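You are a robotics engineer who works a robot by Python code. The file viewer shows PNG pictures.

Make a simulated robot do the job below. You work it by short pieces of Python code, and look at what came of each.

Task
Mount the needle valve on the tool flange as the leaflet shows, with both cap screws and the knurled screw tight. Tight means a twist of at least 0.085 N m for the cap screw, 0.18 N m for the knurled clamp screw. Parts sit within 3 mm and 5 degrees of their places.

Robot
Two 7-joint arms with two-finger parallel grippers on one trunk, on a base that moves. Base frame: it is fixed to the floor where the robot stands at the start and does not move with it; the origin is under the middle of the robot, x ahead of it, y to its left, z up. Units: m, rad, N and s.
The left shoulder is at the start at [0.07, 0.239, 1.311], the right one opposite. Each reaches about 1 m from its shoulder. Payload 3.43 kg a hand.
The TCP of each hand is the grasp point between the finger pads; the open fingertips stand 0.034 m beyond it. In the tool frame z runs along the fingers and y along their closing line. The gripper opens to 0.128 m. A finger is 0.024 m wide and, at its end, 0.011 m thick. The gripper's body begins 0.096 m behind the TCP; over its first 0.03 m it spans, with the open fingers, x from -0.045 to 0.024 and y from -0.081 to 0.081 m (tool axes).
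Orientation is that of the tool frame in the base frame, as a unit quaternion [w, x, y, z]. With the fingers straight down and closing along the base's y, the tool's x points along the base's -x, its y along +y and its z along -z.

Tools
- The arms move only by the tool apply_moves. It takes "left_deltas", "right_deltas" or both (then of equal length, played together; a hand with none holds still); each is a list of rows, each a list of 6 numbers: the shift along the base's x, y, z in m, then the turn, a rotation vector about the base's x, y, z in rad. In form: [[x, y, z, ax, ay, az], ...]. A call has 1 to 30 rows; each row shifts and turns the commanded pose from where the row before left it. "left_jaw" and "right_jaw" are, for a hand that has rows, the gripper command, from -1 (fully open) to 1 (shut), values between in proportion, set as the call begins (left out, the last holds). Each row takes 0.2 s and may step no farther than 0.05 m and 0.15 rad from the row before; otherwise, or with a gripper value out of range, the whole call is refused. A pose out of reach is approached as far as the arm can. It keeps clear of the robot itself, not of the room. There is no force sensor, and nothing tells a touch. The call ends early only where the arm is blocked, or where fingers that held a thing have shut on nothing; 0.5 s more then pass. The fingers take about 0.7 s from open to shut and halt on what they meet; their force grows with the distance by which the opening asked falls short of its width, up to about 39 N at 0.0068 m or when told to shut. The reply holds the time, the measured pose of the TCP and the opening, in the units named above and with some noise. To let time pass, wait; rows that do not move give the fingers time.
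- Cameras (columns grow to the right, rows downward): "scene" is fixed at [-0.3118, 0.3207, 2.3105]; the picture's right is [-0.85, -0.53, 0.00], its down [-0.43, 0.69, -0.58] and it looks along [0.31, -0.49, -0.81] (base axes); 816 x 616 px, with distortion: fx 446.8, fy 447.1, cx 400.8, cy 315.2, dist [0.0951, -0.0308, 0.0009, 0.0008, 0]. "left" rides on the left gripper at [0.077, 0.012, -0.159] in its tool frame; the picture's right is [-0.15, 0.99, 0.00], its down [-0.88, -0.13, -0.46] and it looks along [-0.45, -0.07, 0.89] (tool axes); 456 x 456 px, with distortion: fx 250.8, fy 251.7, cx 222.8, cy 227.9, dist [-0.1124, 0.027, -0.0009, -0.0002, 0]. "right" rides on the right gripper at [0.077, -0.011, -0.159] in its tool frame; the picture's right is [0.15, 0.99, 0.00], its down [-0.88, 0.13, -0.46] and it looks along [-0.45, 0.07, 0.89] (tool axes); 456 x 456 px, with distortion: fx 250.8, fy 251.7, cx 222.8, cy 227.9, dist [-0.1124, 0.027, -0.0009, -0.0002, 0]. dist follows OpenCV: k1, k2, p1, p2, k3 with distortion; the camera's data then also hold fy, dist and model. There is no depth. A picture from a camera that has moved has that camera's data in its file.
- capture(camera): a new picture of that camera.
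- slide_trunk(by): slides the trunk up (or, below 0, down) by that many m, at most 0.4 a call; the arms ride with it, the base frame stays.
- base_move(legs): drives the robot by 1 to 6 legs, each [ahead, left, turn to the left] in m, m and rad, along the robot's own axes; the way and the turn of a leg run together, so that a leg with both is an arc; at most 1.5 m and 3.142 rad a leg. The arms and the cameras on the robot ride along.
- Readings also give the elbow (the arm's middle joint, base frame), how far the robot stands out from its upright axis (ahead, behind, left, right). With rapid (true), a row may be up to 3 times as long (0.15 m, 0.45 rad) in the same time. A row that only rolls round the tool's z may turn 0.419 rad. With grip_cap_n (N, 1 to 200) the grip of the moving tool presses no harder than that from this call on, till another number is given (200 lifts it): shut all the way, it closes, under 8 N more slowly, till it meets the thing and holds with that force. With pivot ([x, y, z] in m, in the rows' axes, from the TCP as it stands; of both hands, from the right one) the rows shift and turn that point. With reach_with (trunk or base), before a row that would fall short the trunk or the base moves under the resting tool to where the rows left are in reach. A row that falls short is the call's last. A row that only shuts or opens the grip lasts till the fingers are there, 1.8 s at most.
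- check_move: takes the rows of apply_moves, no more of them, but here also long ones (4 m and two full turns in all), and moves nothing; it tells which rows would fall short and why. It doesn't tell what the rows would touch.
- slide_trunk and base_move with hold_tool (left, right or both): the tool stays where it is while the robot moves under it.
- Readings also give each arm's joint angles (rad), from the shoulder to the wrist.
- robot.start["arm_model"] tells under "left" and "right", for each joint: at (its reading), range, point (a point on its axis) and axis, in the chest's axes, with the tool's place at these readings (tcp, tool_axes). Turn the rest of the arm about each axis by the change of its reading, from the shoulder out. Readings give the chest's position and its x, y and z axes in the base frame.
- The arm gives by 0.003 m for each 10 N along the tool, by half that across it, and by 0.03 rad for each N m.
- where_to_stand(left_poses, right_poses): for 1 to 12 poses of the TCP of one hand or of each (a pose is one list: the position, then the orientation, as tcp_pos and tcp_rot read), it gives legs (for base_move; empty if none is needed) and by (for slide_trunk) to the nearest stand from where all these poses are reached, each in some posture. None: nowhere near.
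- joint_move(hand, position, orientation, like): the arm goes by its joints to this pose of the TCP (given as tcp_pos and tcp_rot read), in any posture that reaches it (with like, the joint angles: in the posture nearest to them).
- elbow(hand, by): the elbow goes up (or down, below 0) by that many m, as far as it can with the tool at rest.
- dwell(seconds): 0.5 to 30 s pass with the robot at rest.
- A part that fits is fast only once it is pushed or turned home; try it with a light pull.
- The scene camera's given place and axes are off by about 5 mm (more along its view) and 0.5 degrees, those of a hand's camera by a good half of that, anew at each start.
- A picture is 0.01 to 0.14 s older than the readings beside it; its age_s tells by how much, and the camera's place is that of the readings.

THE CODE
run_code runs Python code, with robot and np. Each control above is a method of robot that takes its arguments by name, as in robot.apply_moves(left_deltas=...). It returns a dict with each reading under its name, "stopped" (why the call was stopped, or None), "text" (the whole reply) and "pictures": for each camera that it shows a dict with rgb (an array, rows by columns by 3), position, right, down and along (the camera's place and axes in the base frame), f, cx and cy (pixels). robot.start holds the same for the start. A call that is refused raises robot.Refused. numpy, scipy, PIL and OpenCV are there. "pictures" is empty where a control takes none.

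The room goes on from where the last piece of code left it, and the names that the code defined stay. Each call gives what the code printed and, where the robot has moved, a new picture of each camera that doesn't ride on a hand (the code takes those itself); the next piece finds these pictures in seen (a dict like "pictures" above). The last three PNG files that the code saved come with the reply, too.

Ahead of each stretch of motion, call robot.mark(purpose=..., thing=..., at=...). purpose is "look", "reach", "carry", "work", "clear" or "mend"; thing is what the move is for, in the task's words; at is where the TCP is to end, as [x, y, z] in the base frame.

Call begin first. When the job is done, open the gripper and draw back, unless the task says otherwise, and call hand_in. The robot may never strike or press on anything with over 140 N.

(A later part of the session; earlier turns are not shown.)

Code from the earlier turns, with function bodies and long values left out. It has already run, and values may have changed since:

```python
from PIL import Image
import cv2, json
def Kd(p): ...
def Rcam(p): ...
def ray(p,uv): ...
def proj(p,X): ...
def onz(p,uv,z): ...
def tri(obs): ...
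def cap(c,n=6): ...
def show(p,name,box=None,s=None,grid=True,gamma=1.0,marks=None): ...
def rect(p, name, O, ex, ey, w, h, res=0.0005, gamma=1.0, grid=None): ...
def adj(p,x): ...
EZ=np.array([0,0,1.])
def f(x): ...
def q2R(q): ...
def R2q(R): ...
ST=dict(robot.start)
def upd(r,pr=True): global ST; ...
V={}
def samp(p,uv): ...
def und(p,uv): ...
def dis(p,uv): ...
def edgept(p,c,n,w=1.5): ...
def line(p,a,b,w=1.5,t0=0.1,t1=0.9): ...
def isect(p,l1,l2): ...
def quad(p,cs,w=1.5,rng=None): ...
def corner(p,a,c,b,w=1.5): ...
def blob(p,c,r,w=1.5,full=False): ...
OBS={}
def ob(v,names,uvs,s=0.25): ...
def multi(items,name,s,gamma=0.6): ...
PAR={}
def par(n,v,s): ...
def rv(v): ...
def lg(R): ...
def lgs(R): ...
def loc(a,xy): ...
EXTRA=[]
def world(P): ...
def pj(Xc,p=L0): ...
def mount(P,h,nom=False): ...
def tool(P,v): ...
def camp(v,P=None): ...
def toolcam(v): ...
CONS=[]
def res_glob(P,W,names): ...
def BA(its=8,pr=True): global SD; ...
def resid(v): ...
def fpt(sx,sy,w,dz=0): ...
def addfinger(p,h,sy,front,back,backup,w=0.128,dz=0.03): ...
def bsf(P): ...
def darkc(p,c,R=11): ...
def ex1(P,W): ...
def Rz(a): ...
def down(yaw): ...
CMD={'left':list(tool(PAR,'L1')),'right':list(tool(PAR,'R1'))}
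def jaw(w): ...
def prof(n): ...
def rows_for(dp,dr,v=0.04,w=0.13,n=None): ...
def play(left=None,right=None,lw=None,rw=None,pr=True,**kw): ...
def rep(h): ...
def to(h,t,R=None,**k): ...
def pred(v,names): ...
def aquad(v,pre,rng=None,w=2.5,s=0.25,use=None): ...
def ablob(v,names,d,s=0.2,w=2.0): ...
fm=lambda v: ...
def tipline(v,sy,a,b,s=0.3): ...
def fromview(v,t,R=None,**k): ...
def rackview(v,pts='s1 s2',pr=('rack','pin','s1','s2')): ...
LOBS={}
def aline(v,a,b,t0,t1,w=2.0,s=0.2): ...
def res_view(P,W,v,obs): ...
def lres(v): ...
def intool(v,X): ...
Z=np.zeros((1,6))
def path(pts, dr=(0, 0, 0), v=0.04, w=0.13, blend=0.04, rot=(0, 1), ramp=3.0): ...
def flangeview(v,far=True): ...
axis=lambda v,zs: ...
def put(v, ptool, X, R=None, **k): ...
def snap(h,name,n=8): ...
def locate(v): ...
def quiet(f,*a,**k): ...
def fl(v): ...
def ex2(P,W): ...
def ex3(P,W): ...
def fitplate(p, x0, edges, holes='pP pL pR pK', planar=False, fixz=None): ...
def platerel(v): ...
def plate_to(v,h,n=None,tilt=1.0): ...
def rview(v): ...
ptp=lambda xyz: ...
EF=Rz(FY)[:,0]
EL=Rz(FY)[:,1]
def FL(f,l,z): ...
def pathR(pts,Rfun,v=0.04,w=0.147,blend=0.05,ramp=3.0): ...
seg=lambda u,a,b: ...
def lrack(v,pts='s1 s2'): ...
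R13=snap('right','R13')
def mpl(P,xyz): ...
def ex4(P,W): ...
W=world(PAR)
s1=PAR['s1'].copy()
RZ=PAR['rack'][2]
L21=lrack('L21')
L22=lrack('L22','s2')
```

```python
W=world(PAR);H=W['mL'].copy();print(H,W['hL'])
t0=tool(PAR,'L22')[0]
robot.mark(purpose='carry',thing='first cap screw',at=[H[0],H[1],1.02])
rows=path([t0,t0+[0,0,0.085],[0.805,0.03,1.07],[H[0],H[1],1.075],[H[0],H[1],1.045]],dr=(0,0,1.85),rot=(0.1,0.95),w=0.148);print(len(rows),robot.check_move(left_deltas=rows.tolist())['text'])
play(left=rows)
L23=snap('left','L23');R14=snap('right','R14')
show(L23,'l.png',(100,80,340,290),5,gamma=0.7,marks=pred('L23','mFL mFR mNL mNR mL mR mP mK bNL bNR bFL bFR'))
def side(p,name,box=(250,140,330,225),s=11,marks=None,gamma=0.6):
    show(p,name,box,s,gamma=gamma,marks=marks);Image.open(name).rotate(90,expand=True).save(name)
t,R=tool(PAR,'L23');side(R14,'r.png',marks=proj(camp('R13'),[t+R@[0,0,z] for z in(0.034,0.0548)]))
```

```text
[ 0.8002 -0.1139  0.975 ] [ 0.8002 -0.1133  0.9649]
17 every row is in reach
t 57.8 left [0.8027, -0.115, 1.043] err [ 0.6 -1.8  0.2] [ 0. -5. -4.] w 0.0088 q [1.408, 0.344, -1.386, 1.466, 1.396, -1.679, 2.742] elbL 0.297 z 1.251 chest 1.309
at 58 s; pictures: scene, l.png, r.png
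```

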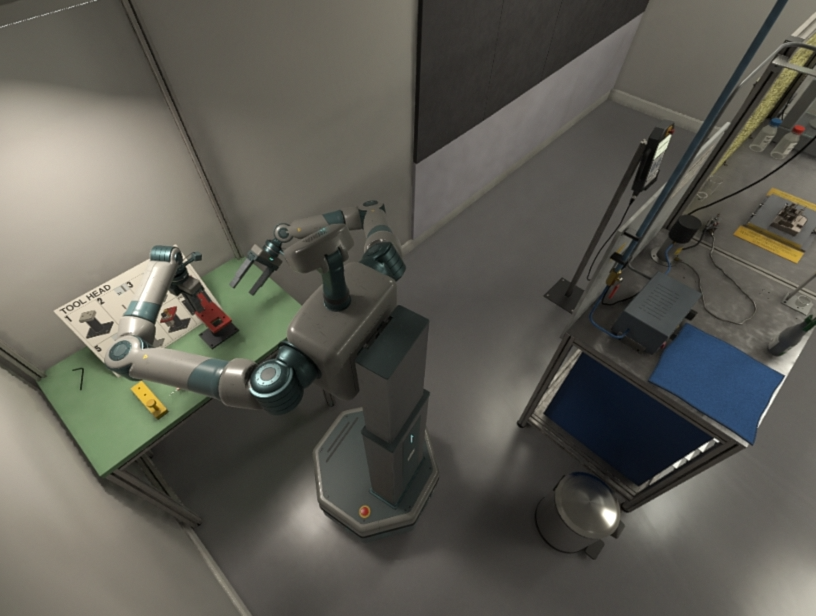

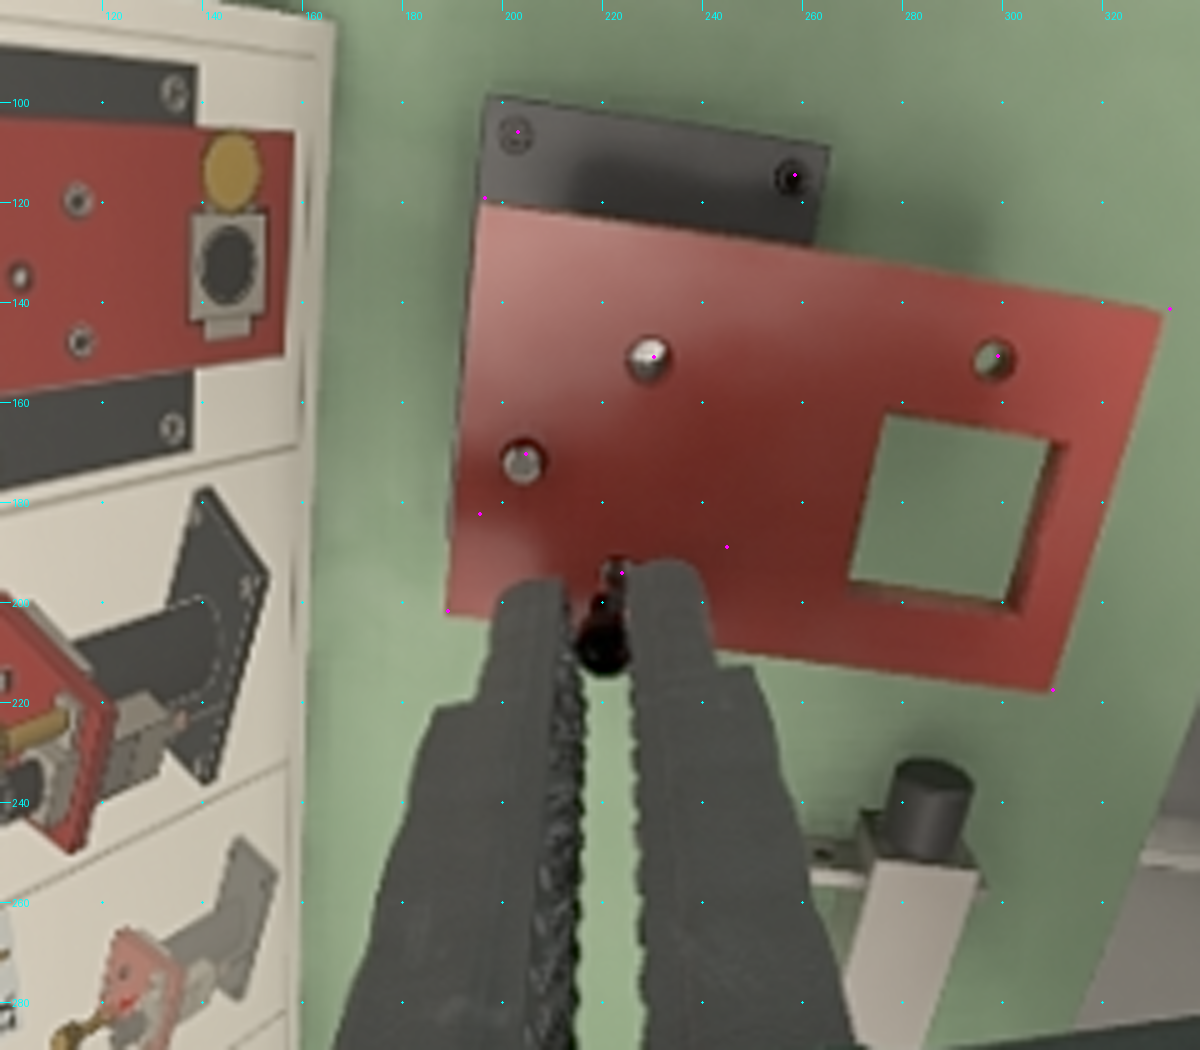

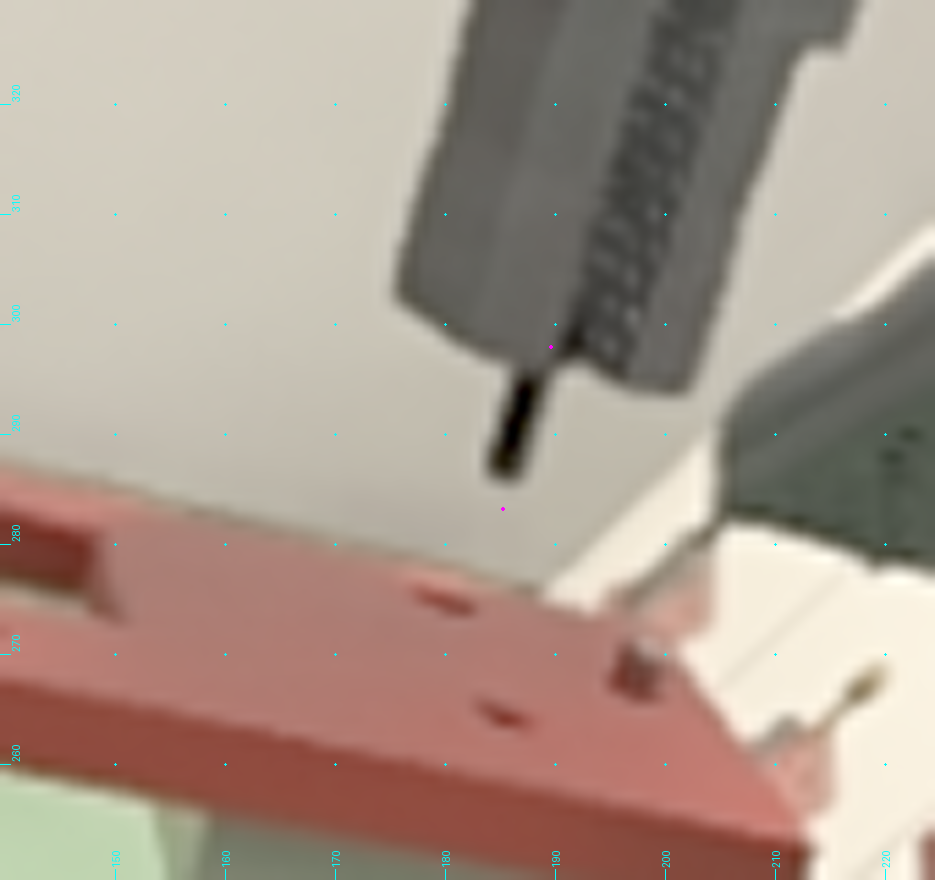

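```python
def fmask(v,extra=()):
    p=V[v];tc=toolcam(v);m=np.zeros((456,456),np.uint8);w=p['w']/2
    for sy in(-1,1):
        for z0,z1,t0,t1 in((0.035,0.0,0.013,0.014),(0.002,-0.09,0.019,0.024)):
            X=[[x,sy*(w+y),z] for x in(-0.0125,0.0125) for z,t in((z0,t0),(z1,t1)) for y in(0,t)]
            cv2.fillConvexPoly(m,cv2.convexHull(np.round(proj(tc,X)).astype(np.int32)),1)
    cv2.fillConvexPoly(m,np.array([[0,312],[456,265],[456,456],[0,456]] if p['hand']=='left' else [[0,272],[456,318],[456,456],[0,456]],np.int32),1)
    for X in extra:cv2.fillConvexPoly(m,cv2.convexHull(np.round(proj(camp(v),X)).astype(np.int32)),1)
    m[:2]=1;m[:,:2]=1;m[:,-2:]=1
    return cv2.dilate(m,np.ones((7,7),np.uint8))
def vis(m,uv,r=0):
    u,v=int(round(uv[0])),int(round(uv[1]))
    return r<=u<456-r and r<=v<456-r and not m[v-r:v+r+1,u-r:u+r+1].any()
def visline(v,m,a,b,s=0.2,w=2.0):
    W=world(PAR);ts=np.linspace(0.03,0.97,48);uv=proj(camp(v),W[a]+ts[:,None]*(W[b]-W[a]));ok=np.r_[0,[vis(m,x) for x in uv],0].astype(int)
    for i,j in zip(np.where(np.diff(ok)==1)[0],np.where(np.diff(ok)==-1)[0]-1):
        if np.linalg.norm(uv[j]-uv[i])>8:
            try:aline(v,a,b,ts[i],ts[j],w,s)
            except Exception as ex:pass
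OCC=[]
def boxpts(f,xs,ys,zs):return np.array([f((x,y,z)) for x in xs for y in ys for z in zs])
def plocate(v):
    for it,w in enumerate((3.0,1.5)):
        LOBS[v]={};W=world(PAR);c=camp(v);m=fmask(v,OCC);cen=(W['mFL']+W['mNR'])/2
        for a,b in(('mFL','mFR'),('mFR','mNR'),('mNR','mNL'),('mNL','mFL')):
            n=(W[a]+W[b])/2-cen;n/=np.linalg.norm(n);out=(c['position']-W[a])@n
            visline(v,m,a,b,0.2 if out<0.006 else 0.2+out*25,w)
        m2=fmask(v,OCC+[boxpts(lambda q:mpl(PAR,q),(-.033,.089),(-.033,.043),(0,-.01)),boxpts(lambda q:mpl(PAR,q),(-.033,.033),(-.033,.033),(0,-.03)),boxpts(lambda q:mpl(PAR,q),(-.022,.022),(-.022,.022),(0,-.13))])
        for n in('bNL','bNR','bFL','bFR'):
            OBS.pop((v,n),None)
            if it and vis(m2,pred(v,n)[0],2):
                try:quiet(ablob,v,n,0.0095,0.3)
                except Exception:pass
        cost=locate(v)
    return cost
def pl(v,tgt=None,h='left',new=True):
    p=snap(h,v) if new else V[v];c=plocate(v);t,R=tool(PAR,v);s=''
    if tgt is not None:
        X=world(PAR)[tgt] if isinstance(tgt,str) else tgt;q=intool(v,X);d=R@[q[0],q[1],0]
        s='target in tool %s  (F,L) %s'%(np.round(1000*q,2),np.round([d@EF*1000,d@EL*1000],2))
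    print(v,'cost %.1f/%d'%(c,2*len(LOBS[v])),t,'err',np.round((t-p['cmd'][0])*1000,1),np.round(lg(R@p['cmd'][1].T)*1000,1),'tilt',np.round(R[:2,2]*1000,1),s);return p
pl('L23','mL',new=False);ablob('L23','mR mK',0.0075,0.3);BA(10,['mleft','mp','flange']);resid('L23');lres('L23');pl('L23','mL',new=False)
W=world(PAR);H=(W['mL']+W['hL']+[0,0,0.01])/2
stip=[0,0,0.0505]
play(left=put('L23',stip,H+[0,0,0.003],n=3))
L24=pl('L24',H);R14=cap('right')
t,R=tool(PAR,'L24');side(R14,'r.png',marks=proj(camp('R13'),[t+R@[0,0,z] for z in(0.034,0.0505)]))
multi([(L23,(203,183,240,222),np.vstack([axis('L23',[0.029,0.0505]),pred('L23','mL')])),(L24,(203,183,240,222),np.vstack([axis('L23',[0.029,0.0505]),pred('L24','mL')]))],'l.png',18,0.5)
```

```text
L23 cost 16.2/8 [ 0.8019 -0.1155  1.0426] err [-0.2 -2.3 -0.2] [-0.9 -3.9 -4.3] tilt [4.7 2. ] target in tool [-1.6   1.9  67.51]  (F,L) [-2.27  1.01]
L23 mR [229.22 152.34] off [-0.13  0.59] dia 7.1 8.2 36
L23 mK [298.97 151.73] off [0.81 0.22] dia 6.7 7.9 36
cost 520.1 n 1320 dof 991 it 2
mleft [-0.0005 -0.0003  0.0034 -0.0079  0.0016 -0.0019] +- [0.28 0.22 0.51 0.74 1.   0.74]
mp [ 0.0002 -0.0004  0.0101  0.0007] +- [0.23 0.2  0.18 1.44]
flange [ 0.7961 -0.1328  0.965  -0.2087  0.0319  0.0321  0.0321  0.02    0.02    0.    ] +- [0.16 0.12 0.49 0.77 0.08 0.13 0.05 0.06 0.19 0.2 ]
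L23 d [-0.6 -0.4 -0.4 -0.9  0.9 -0.4] {'bNR': (0.49, 0.01), 'bFR': (-0.12, -0.01), 'mR': (0.12, -0.37), 'mK': (-0.75, -0.08)}
L23 lines [ 0.5 -0.7 -0.1 -0.7  0.2  0.4 -0.1 -0.3]
L23 cost 18.1/8 [ 0.8021 -0.1154  1.0426] err [-0.  -2.2 -0.2] [-0.8 -3.9 -4.4] tilt [4.7 2.2] target in tool [-1.71  1.93 67.48]  (F,L) [-2.33  1.11]
t 58.8 left [0.8005, -0.1121, 1.0292] err [ 0.4 -0.7  0.5] [ 0. -5. -4.] w 0.0088 q [1.389, 0.351, -1.391, 1.477, 1.381, -1.665, 2.744] elbL 0.296 z 1.244 chest 1.309
L24 cost 12.4/8 [ 0.7995 -0.1121  1.0301] err [-0.5 -0.8  1.4] [-1.  -4.1 -4.8] tilt [4.9 1.9] target in tool [ 1.47 -0.37 55.09]  (F,L) [ 0.77 -1.31]
at 59 s; pictures: scene, r.png, l.png
```

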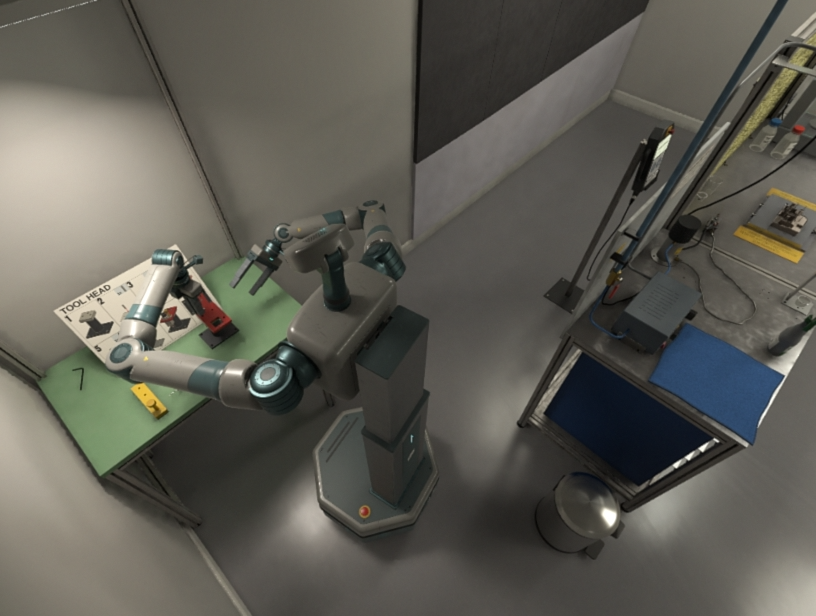

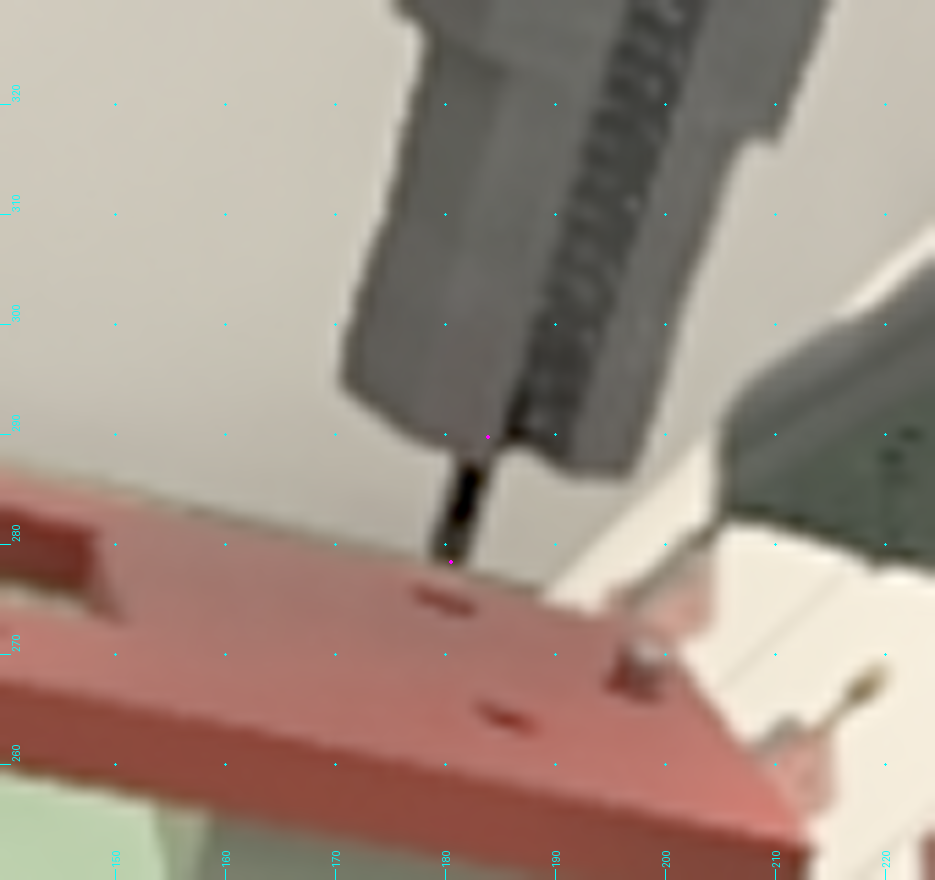

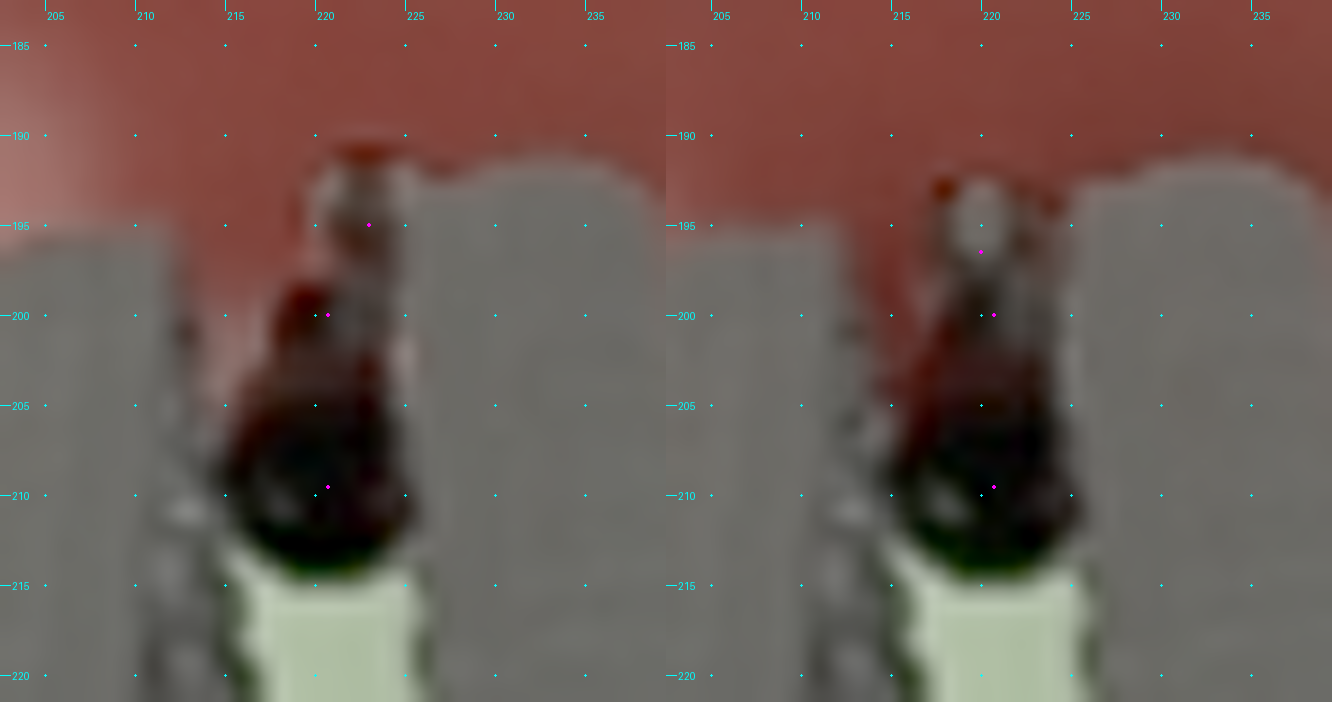

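```python
def nudge(v,ptool,X,g=0.8,n=2):
    t,R=tool(PAR,v);d=np.array(X)-R@np.array(ptool)-t;d[:2]*=g;return rows_for(d,[0,0,0],n=n)
stip=[-0.0003,0,0.0505]
play(left=nudge('L24',stip,H+[0,0,0.0005]))
L25=pl('L25',H);q=intool('L25',H)-stip
if np.linalg.norm(q[:2])<0.0008:
    r0=nudge('L25',stip,H+[0,0,-0.001],g=0.6,n=1)
    play(left=np.vstack([r0,rows_for([0,0,-0.0075],[0,0,0],n=3)]))
    L26=pl('L26',H)
R14=cap('right');side(R14,'r.png')
multi([(V[v],(203,183,240,222),np.vstack([axis(v,[0.029,0.0505]),pred(v,'mL')])) for v in list(V)[-2:]],'l.png',18,0.5)
```

```text
t 60.3 left [0.7992, -0.114, 1.0261] err [-1.3 -1.2  1.5] [ 0. -2.  2.] w 0.0088 q [1.384, 0.347, -1.393, 1.47, 1.377, -1.663, 2.749] elbL 0.295 z 1.242 chest 1.309
L25 cost 8.1/8 [ 0.7994 -0.1137  1.0258] err [-1.1 -0.9  1.2] [ 0.1 -1.8  1.4] tilt [2.6 3.1] target in tool [ 0.03 -0.79 50.78]  (F,L) [0.77 0.2 ]
at 60 s; pictures: scene, r.png, l.png
```

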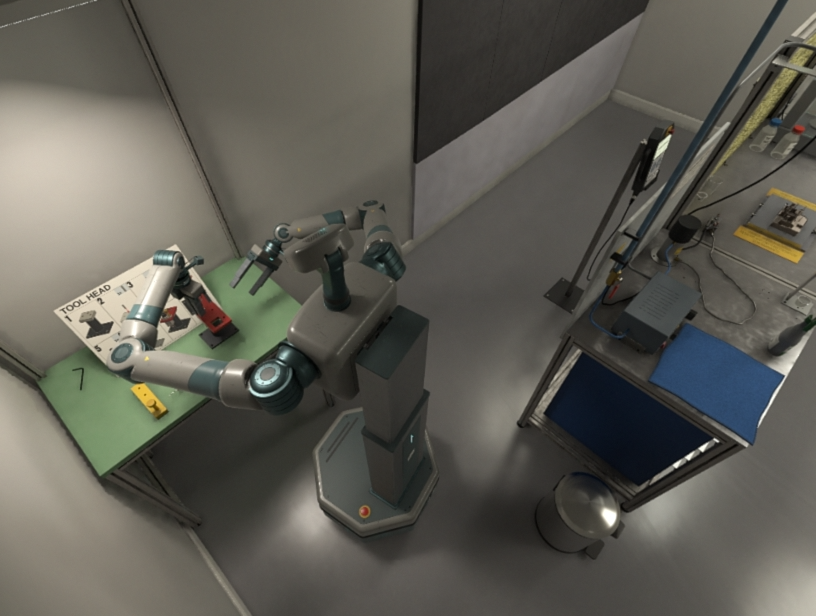

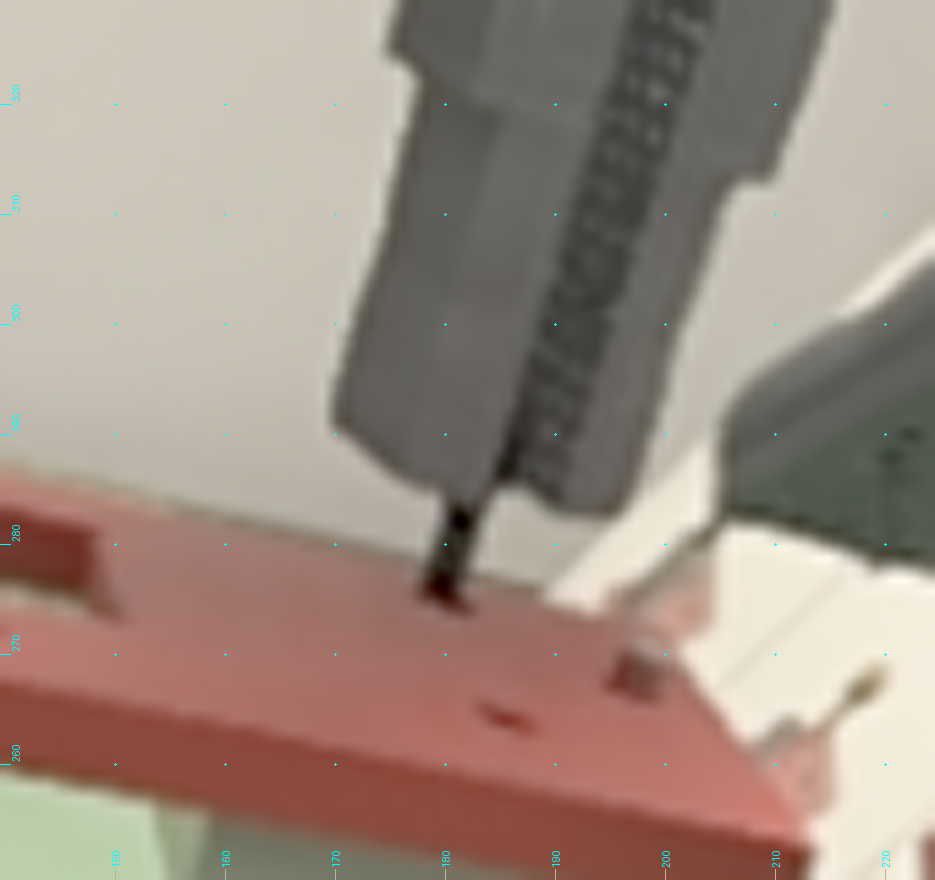

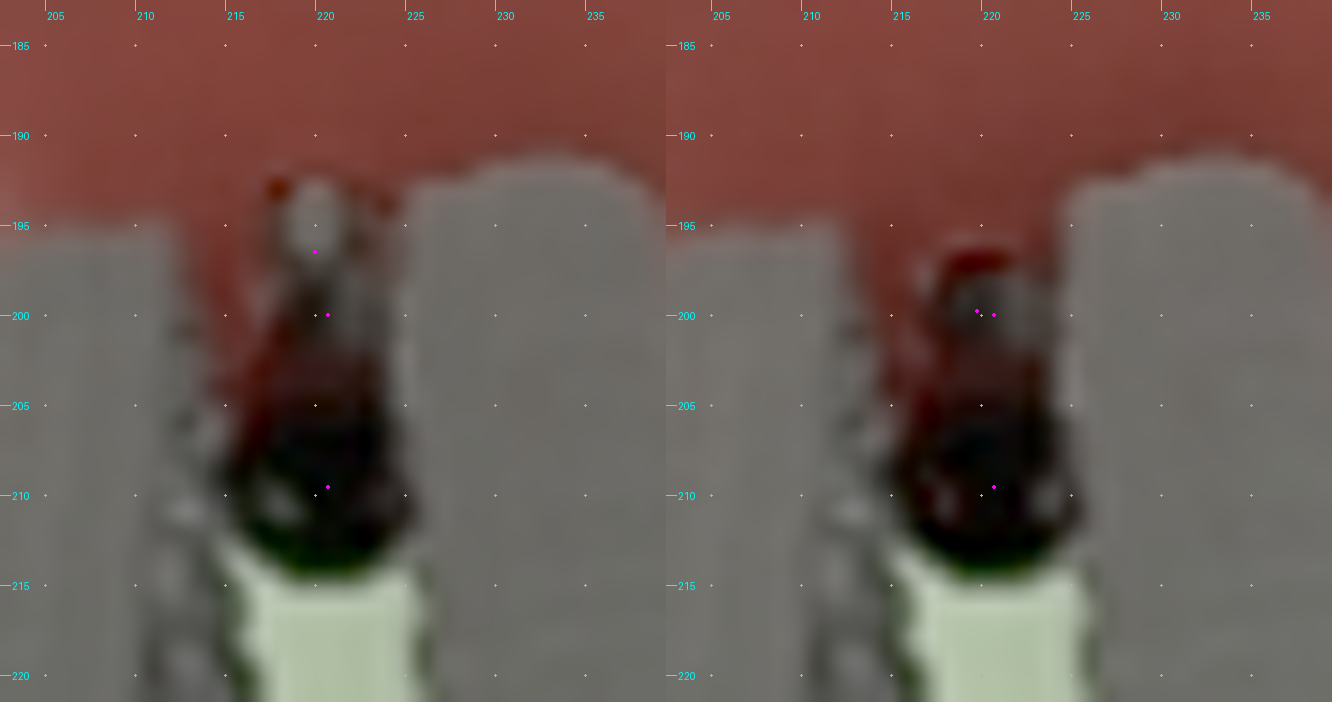

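```python
r0=nudge('L25',stip,H+[0,0,-0.001],g=0.7,n=1)
play(left=np.vstack([r0,rows_for([0,0,-0.0075],[0,0,0],n=3)]))
L26=pl('L26',H)
if (tool(PAR,'L26')[0]-CMD['left'][0])[2]<0.0025:
    play(left=rows_for([0,0,-0.004],[0,0,0],n=2));L27=pl('L27',H)
R14=cap('right');side(R14,'r.png')
```

```text
t 61.7 left [0.7985, -0.1128, 1.0169] err [-2.6  0.1  1. ] [ 0. -2.  2.] w 0.0088 q [1.372, 0.347, -1.398, 1.468, 1.367, -1.653, 2.745] elbL 0.294 z 1.235 chest 1.309
L26 cost 16.0/8 [ 0.7993 -0.1134  1.0172] err [-1.7 -0.5  1.4] [-0.2 -1.8  1.6] tilt [2.6 2.7] target in tool [ 0.22 -0.85 42.2 ]  (F,L) [0.87 0.03]
t 62.4 left [0.8008, -0.1127, 1.0135] err [-0.3  0.2  1.6] [ 1. -3.  2.] w 0.0085 q [1.37, 0.346, -1.398, 1.464, 1.361, -1.651, 2.744] elbL 0.295 z 1.233 chest 1.309
L27 cost 13.4/8 [ 0.8002 -0.1135  1.0147] err [-0.8 -0.6  2.9] [ 1.4 -3.2  1.5] tilt [4.  4.3] target in tool [ 0.14  0.1  39.7 ]  (F,L) [-0.05 -0.16]
at 62 s; pictures: scene, r.png
```

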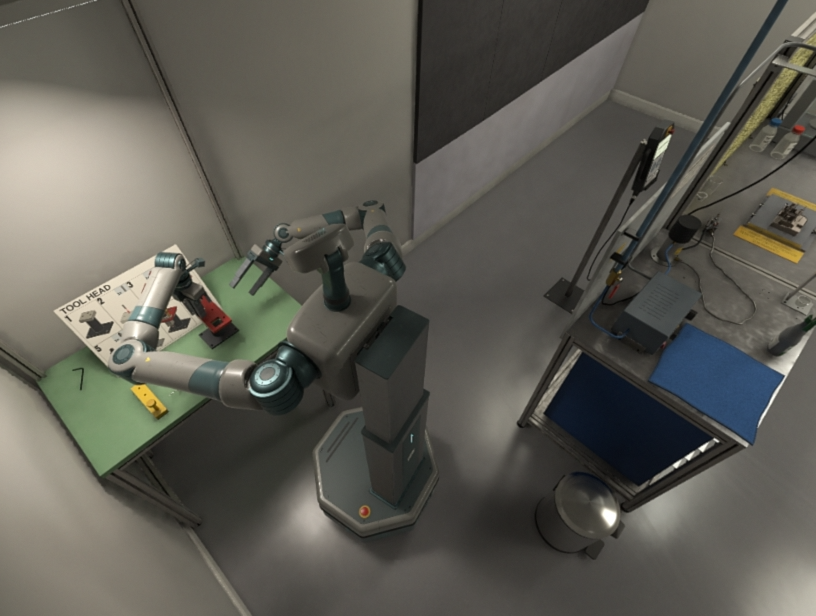

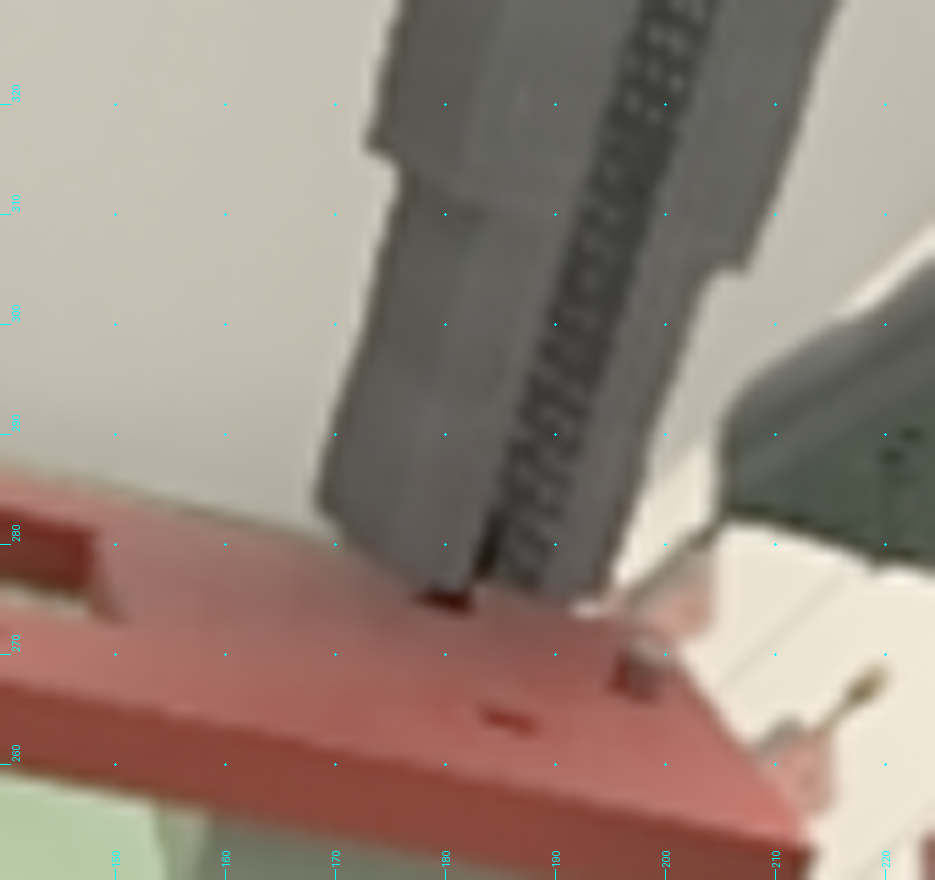

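```python
robot.mark(purpose='work',thing='first cap screw',at=[H[0],H[1],1.01])
def roll(a,w=0.4):return rows_for([0,0,0],[0,0,a],w=w)
play(left=roll(-2.75,0.33))
L28=pl('L28',H);R14=cap('right');side(R14,'r.png')
show(L28,'l.png',(120,80,340,290),5,gamma=0.7,marks=pred('L28','mFL mFR mNL mNR mL mR mP mK bNL bNR bFL bFR'))
```

```text
t 64.9 left [0.801, -0.1126, 1.0131] err [-0.1  0.3  1.2] [-1.  5. -3.] w 0.0085 q [1.443, 0.353, -1.518, 1.456, 1.452, -1.562, -0.003] elbL 0.297 z 1.260 chest 1.309
L28 cost 19.2/6 [ 0.8001 -0.1129  1.0146] err [-1.   0.   2.8] [-0.1  5.3 -1.5] tilt [-4.9 -3.1] target in tool [-0.56  0.14 39.59]  (F,L) [ 0.47 -0.35]
at 65 s; pictures: scene, r.png, l.png
```

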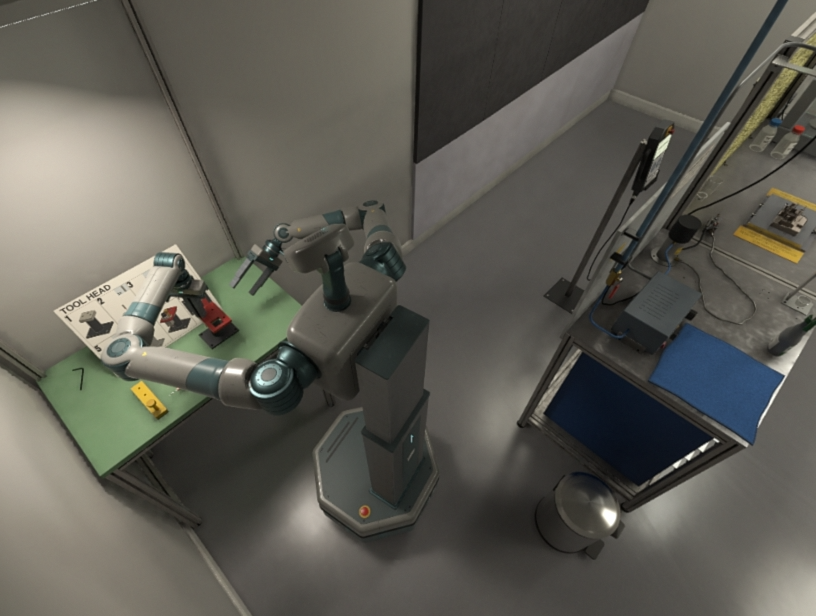

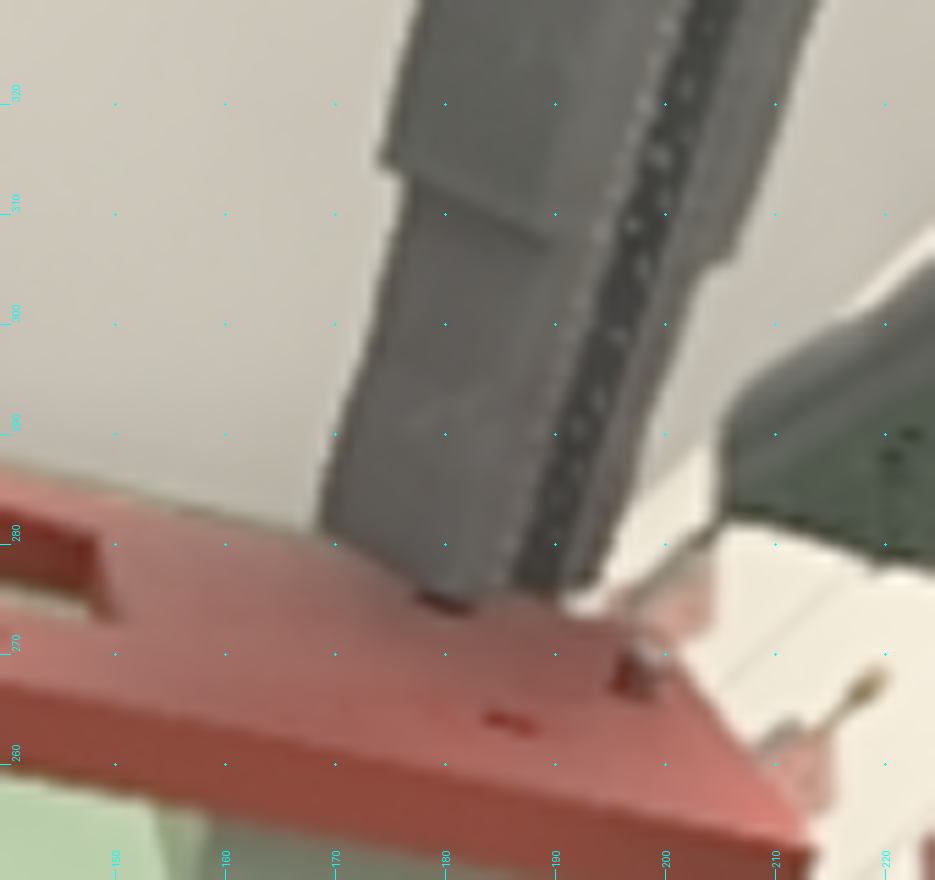

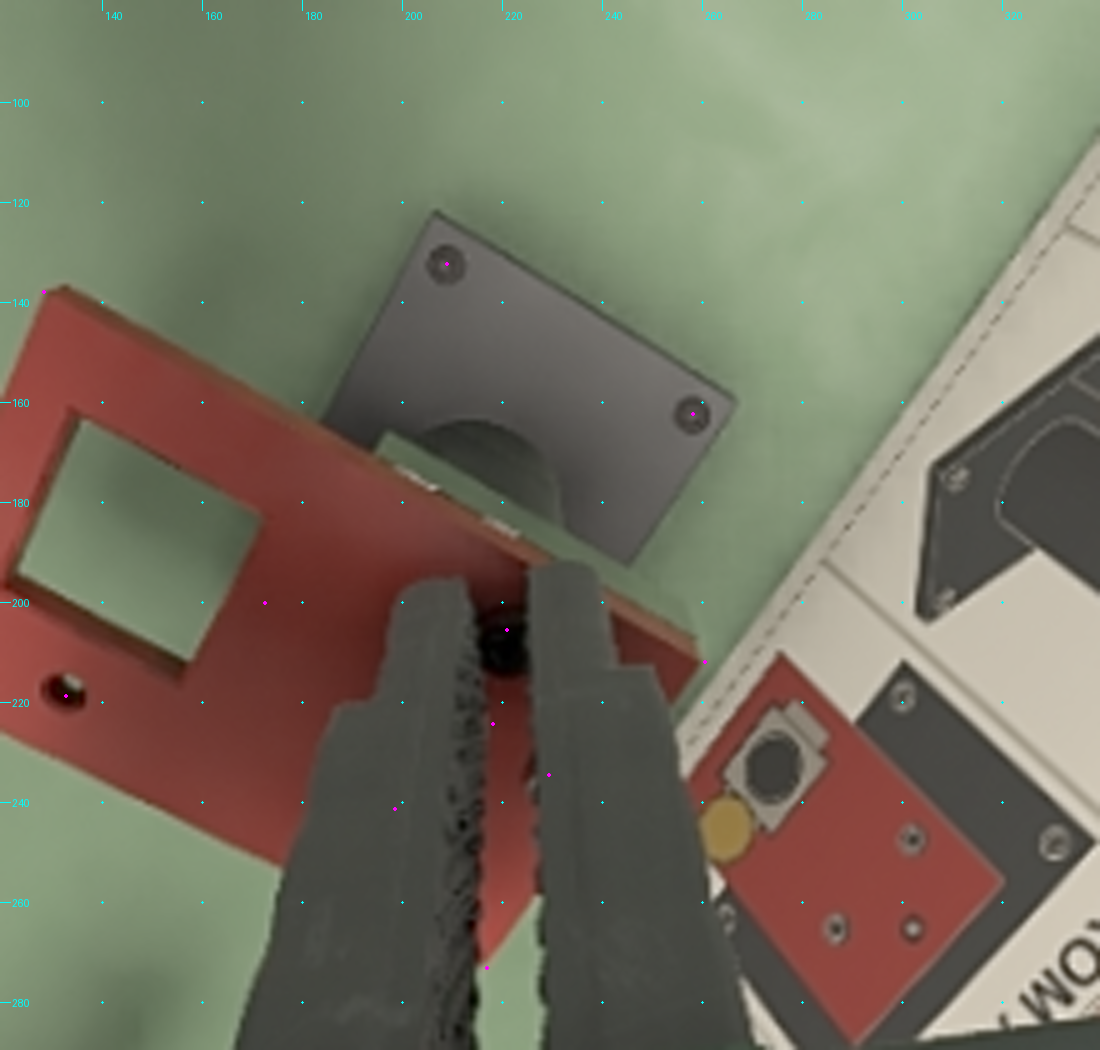

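```python
play(left=roll(-2.75,0.33))
L29=pl('L29',H);Ra=cap('right')
play(left=Z,lw=0.016)
L30=pl('L30',H);Rb=cap('right')
def sides(ps,name,box=(258,160,298,205),s=14):
    ims=[]
    for p in ps:
        show(p,'/tmp/_t.bmp',box,s,gamma=0.55);ims.append(Image.open('/tmp/_t.bmp').rotate(90,expand=True))
    I=Image.new('RGB',(sum(i.width for i in ims),ims[0].height))
    for k,i in enumerate(ims):I.paste(i,(k*i.width,0))
    I.save(name)
sides([Ra,Rb],'r.png')
show(L30,'l.png',(120,80,340,290),5,gamma=0.7,marks=pred('L30','mFL mFR mNL mNR mL mR mP mK bNL bNR bFL bFR'))
multi([(V[v],(203,190,240,225),np.vstack([axis(v,[0.029]),pred(v,'mL')])) for v in('L27','L29','L30')],'s.png',12,0.5)
```

```text
t 67.5 left [0.7996, -0.1131, 1.0139] err [-1.5 -0.2  2. ] [ 6. -2. -5.] w 0.0085 q [1.485, 0.351, -1.597, 1.457, 1.489, -1.508, -2.744] elbL 0.297 z 1.279 chest 1.314
L29 cost 15.2/6 [ 0.8003 -0.1138  1.0139] err [-0.8 -0.8  2. ] [ 4.5 -3.6 -3.8] tilt [2.1 7.1] target in tool [-0.05  0.04 38.87]  (F,L) [-0.06 -0.01]
t 68.8 left [0.7996, -0.1131, 1.0137] err [-1.5 -0.2  1.8] [ 4. -2.  4.] w 0.0159 q [1.484, 0.351, -1.597, 1.457, 1.489, -1.51, -2.737] elbL 0.297 z 1.279 chest 1.314
L30 cost 16.2/8 [ 0.8003 -0.114   1.0133] err [-0.7 -1.   1.4] [ 3.7 -2.6  3.8] tilt [1.1 6.3] target in tool [-0.25 -0.15 38.26]  (F,L) [-0.15  0.25]
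at 69 s; pictures: scene, r.png, l.png, s.png
```

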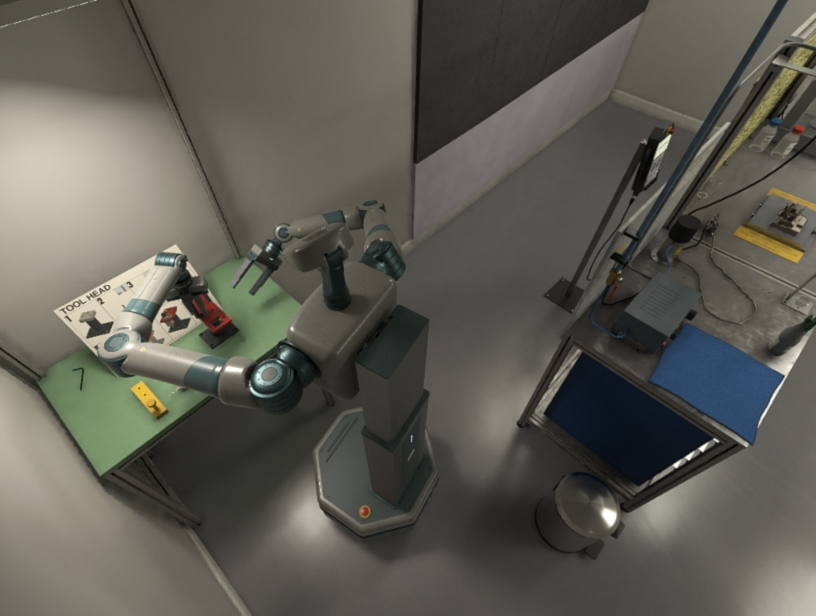

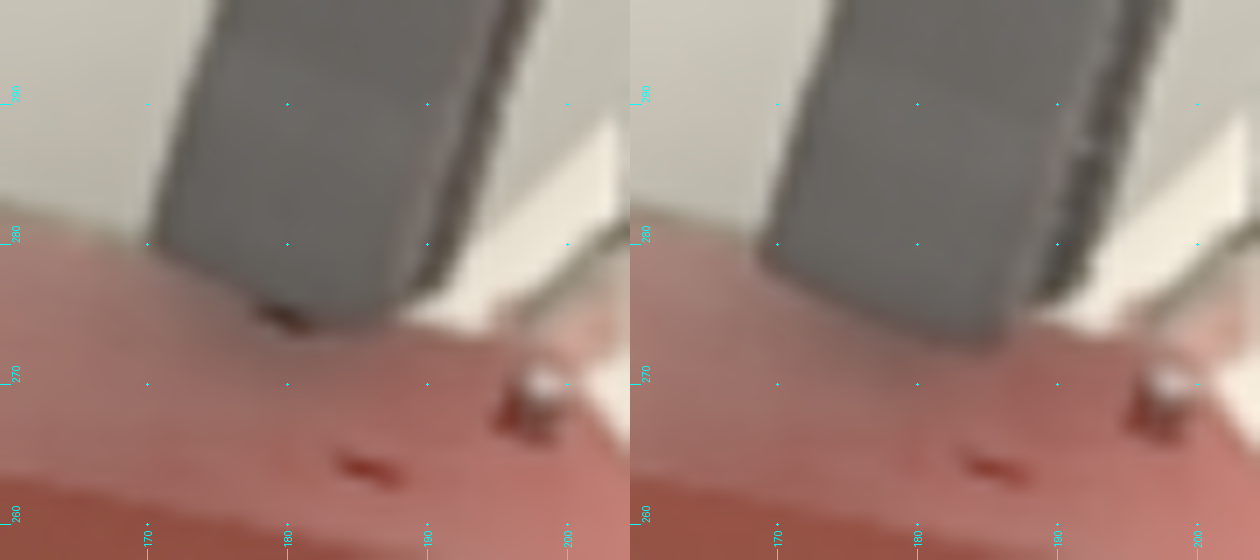

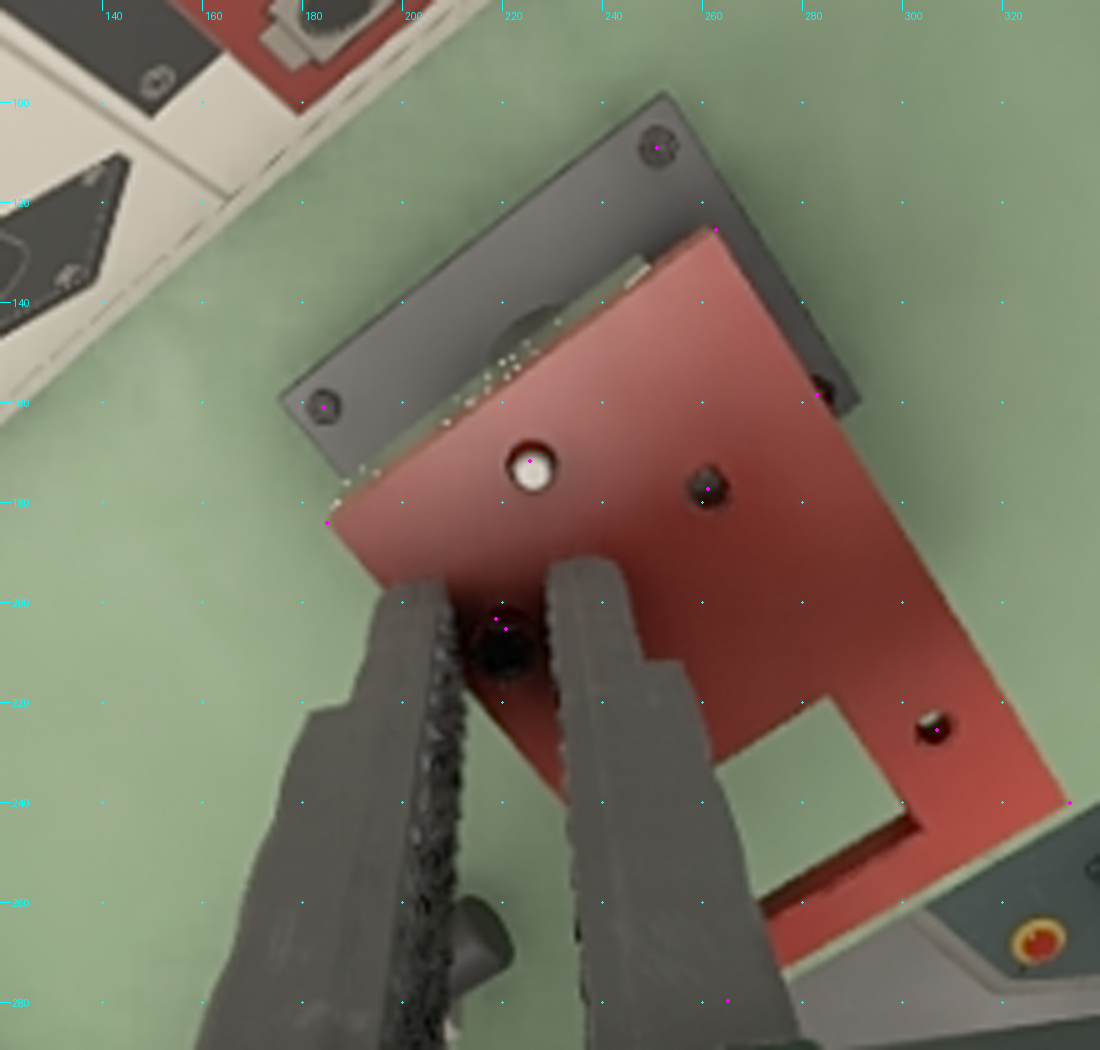

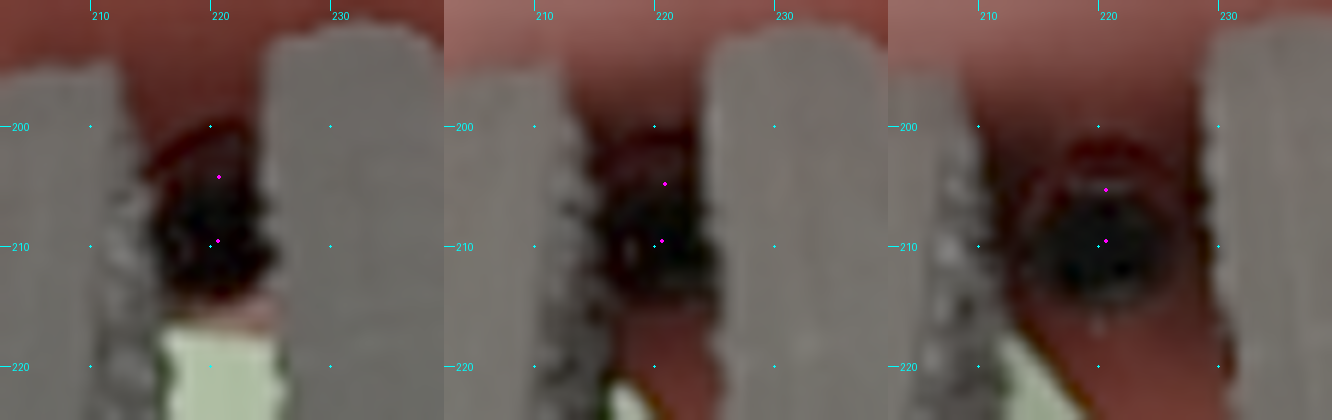

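```python
NV=[30]
def nv():NV[0]+=1;return 'L%d'%NV[0]
J7=2.85
def back():
    play(left=roll(J7-ST['left_joint angles'][6],0.41),pr=False)
def regrip(v,H,ztool,w=0.0):
    play(left=np.vstack([nudge(v,[0,0,ztool],H,g=0.7,n=1),Z,Z]),lw=w,pr=False)
def turn(a=None,dz=0,w=0.38):
    a=a if a is not None else -J7-ST['left_joint angles'][6]
    rows=roll(a,w);r2=rows.copy();r2[:,2]=rows[:,5]/a*dz
    try:play(left=r2)
    except robot.Refused as ex:
        print('refused',ex);play(left=np.vstack([[0,0,dz*0.7,0,0,0],rows]))
back();va=nv();pl(va,H);Ra=cap('right')
regrip(va,H,0.0347+0.0035);vb=nv();pl(vb,H);rep('left')
turn(dz=-0.0009);vc=nv();pl(vc,H);Rb=cap('right')
sides([Ra,Rb],'r.png');SIDE=[Ra]
multi([(V[v],(203,190,240,225),np.vstack([axis(v,[0.029]),pred(v,'mL')])) for v in(va,vb,vc)],'s.png',12,0.5)
```

```text
L31 cost 4.6/10 [ 0.8008 -0.1132  1.0135] err [-0.3 -0.3  1.6] [ 3.5 -0.  -5.7] tilt [0.6 6.4] target in tool [ 0.41  0.61 38.46]  (F,L) [-0.42 -0.6 ]
L32 cost 6.0/8 [ 0.8003 -0.1133  1.0133] err [-0.4 -0.   1.7] [ 5.2  0.9 -4.4] tilt [-0.3  8.1] target in tool [ 0.46  0.1  38.26]  (F,L) [ 0.07 -0.47]
t 73.5 left [0.8006, -0.113, 1.0138] err [-0.1  0.3  2.2] [ 5.  1. -5.] w 0.0088 q [1.361, 0.34, -1.391, 1.454, 1.354, -1.658, 2.819] elbL 0.289 z 1.231 chest 1.311
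t 77.5 left [0.8004, -0.1142, 1.0117] err [-0.3 -0.9  1. ] [-0.  4.  0.] w 0.0087 q [1.484, 0.351, -1.599, 1.452, 1.492, -1.506, -2.827] elbL 0.299 z 1.275 chest 1.313
L33 cost 19.2/6 [ 0.8005 -0.1135  1.0123] err [-0.2 -0.2  1.6] [0.6 2.6 0.9] tilt [-3.9  3.3] target in tool [ 0.05  0.12 37.22]  (F,L) [-0.03 -0.13]
at 78 s; pictures: scene, r.png, s.png
```

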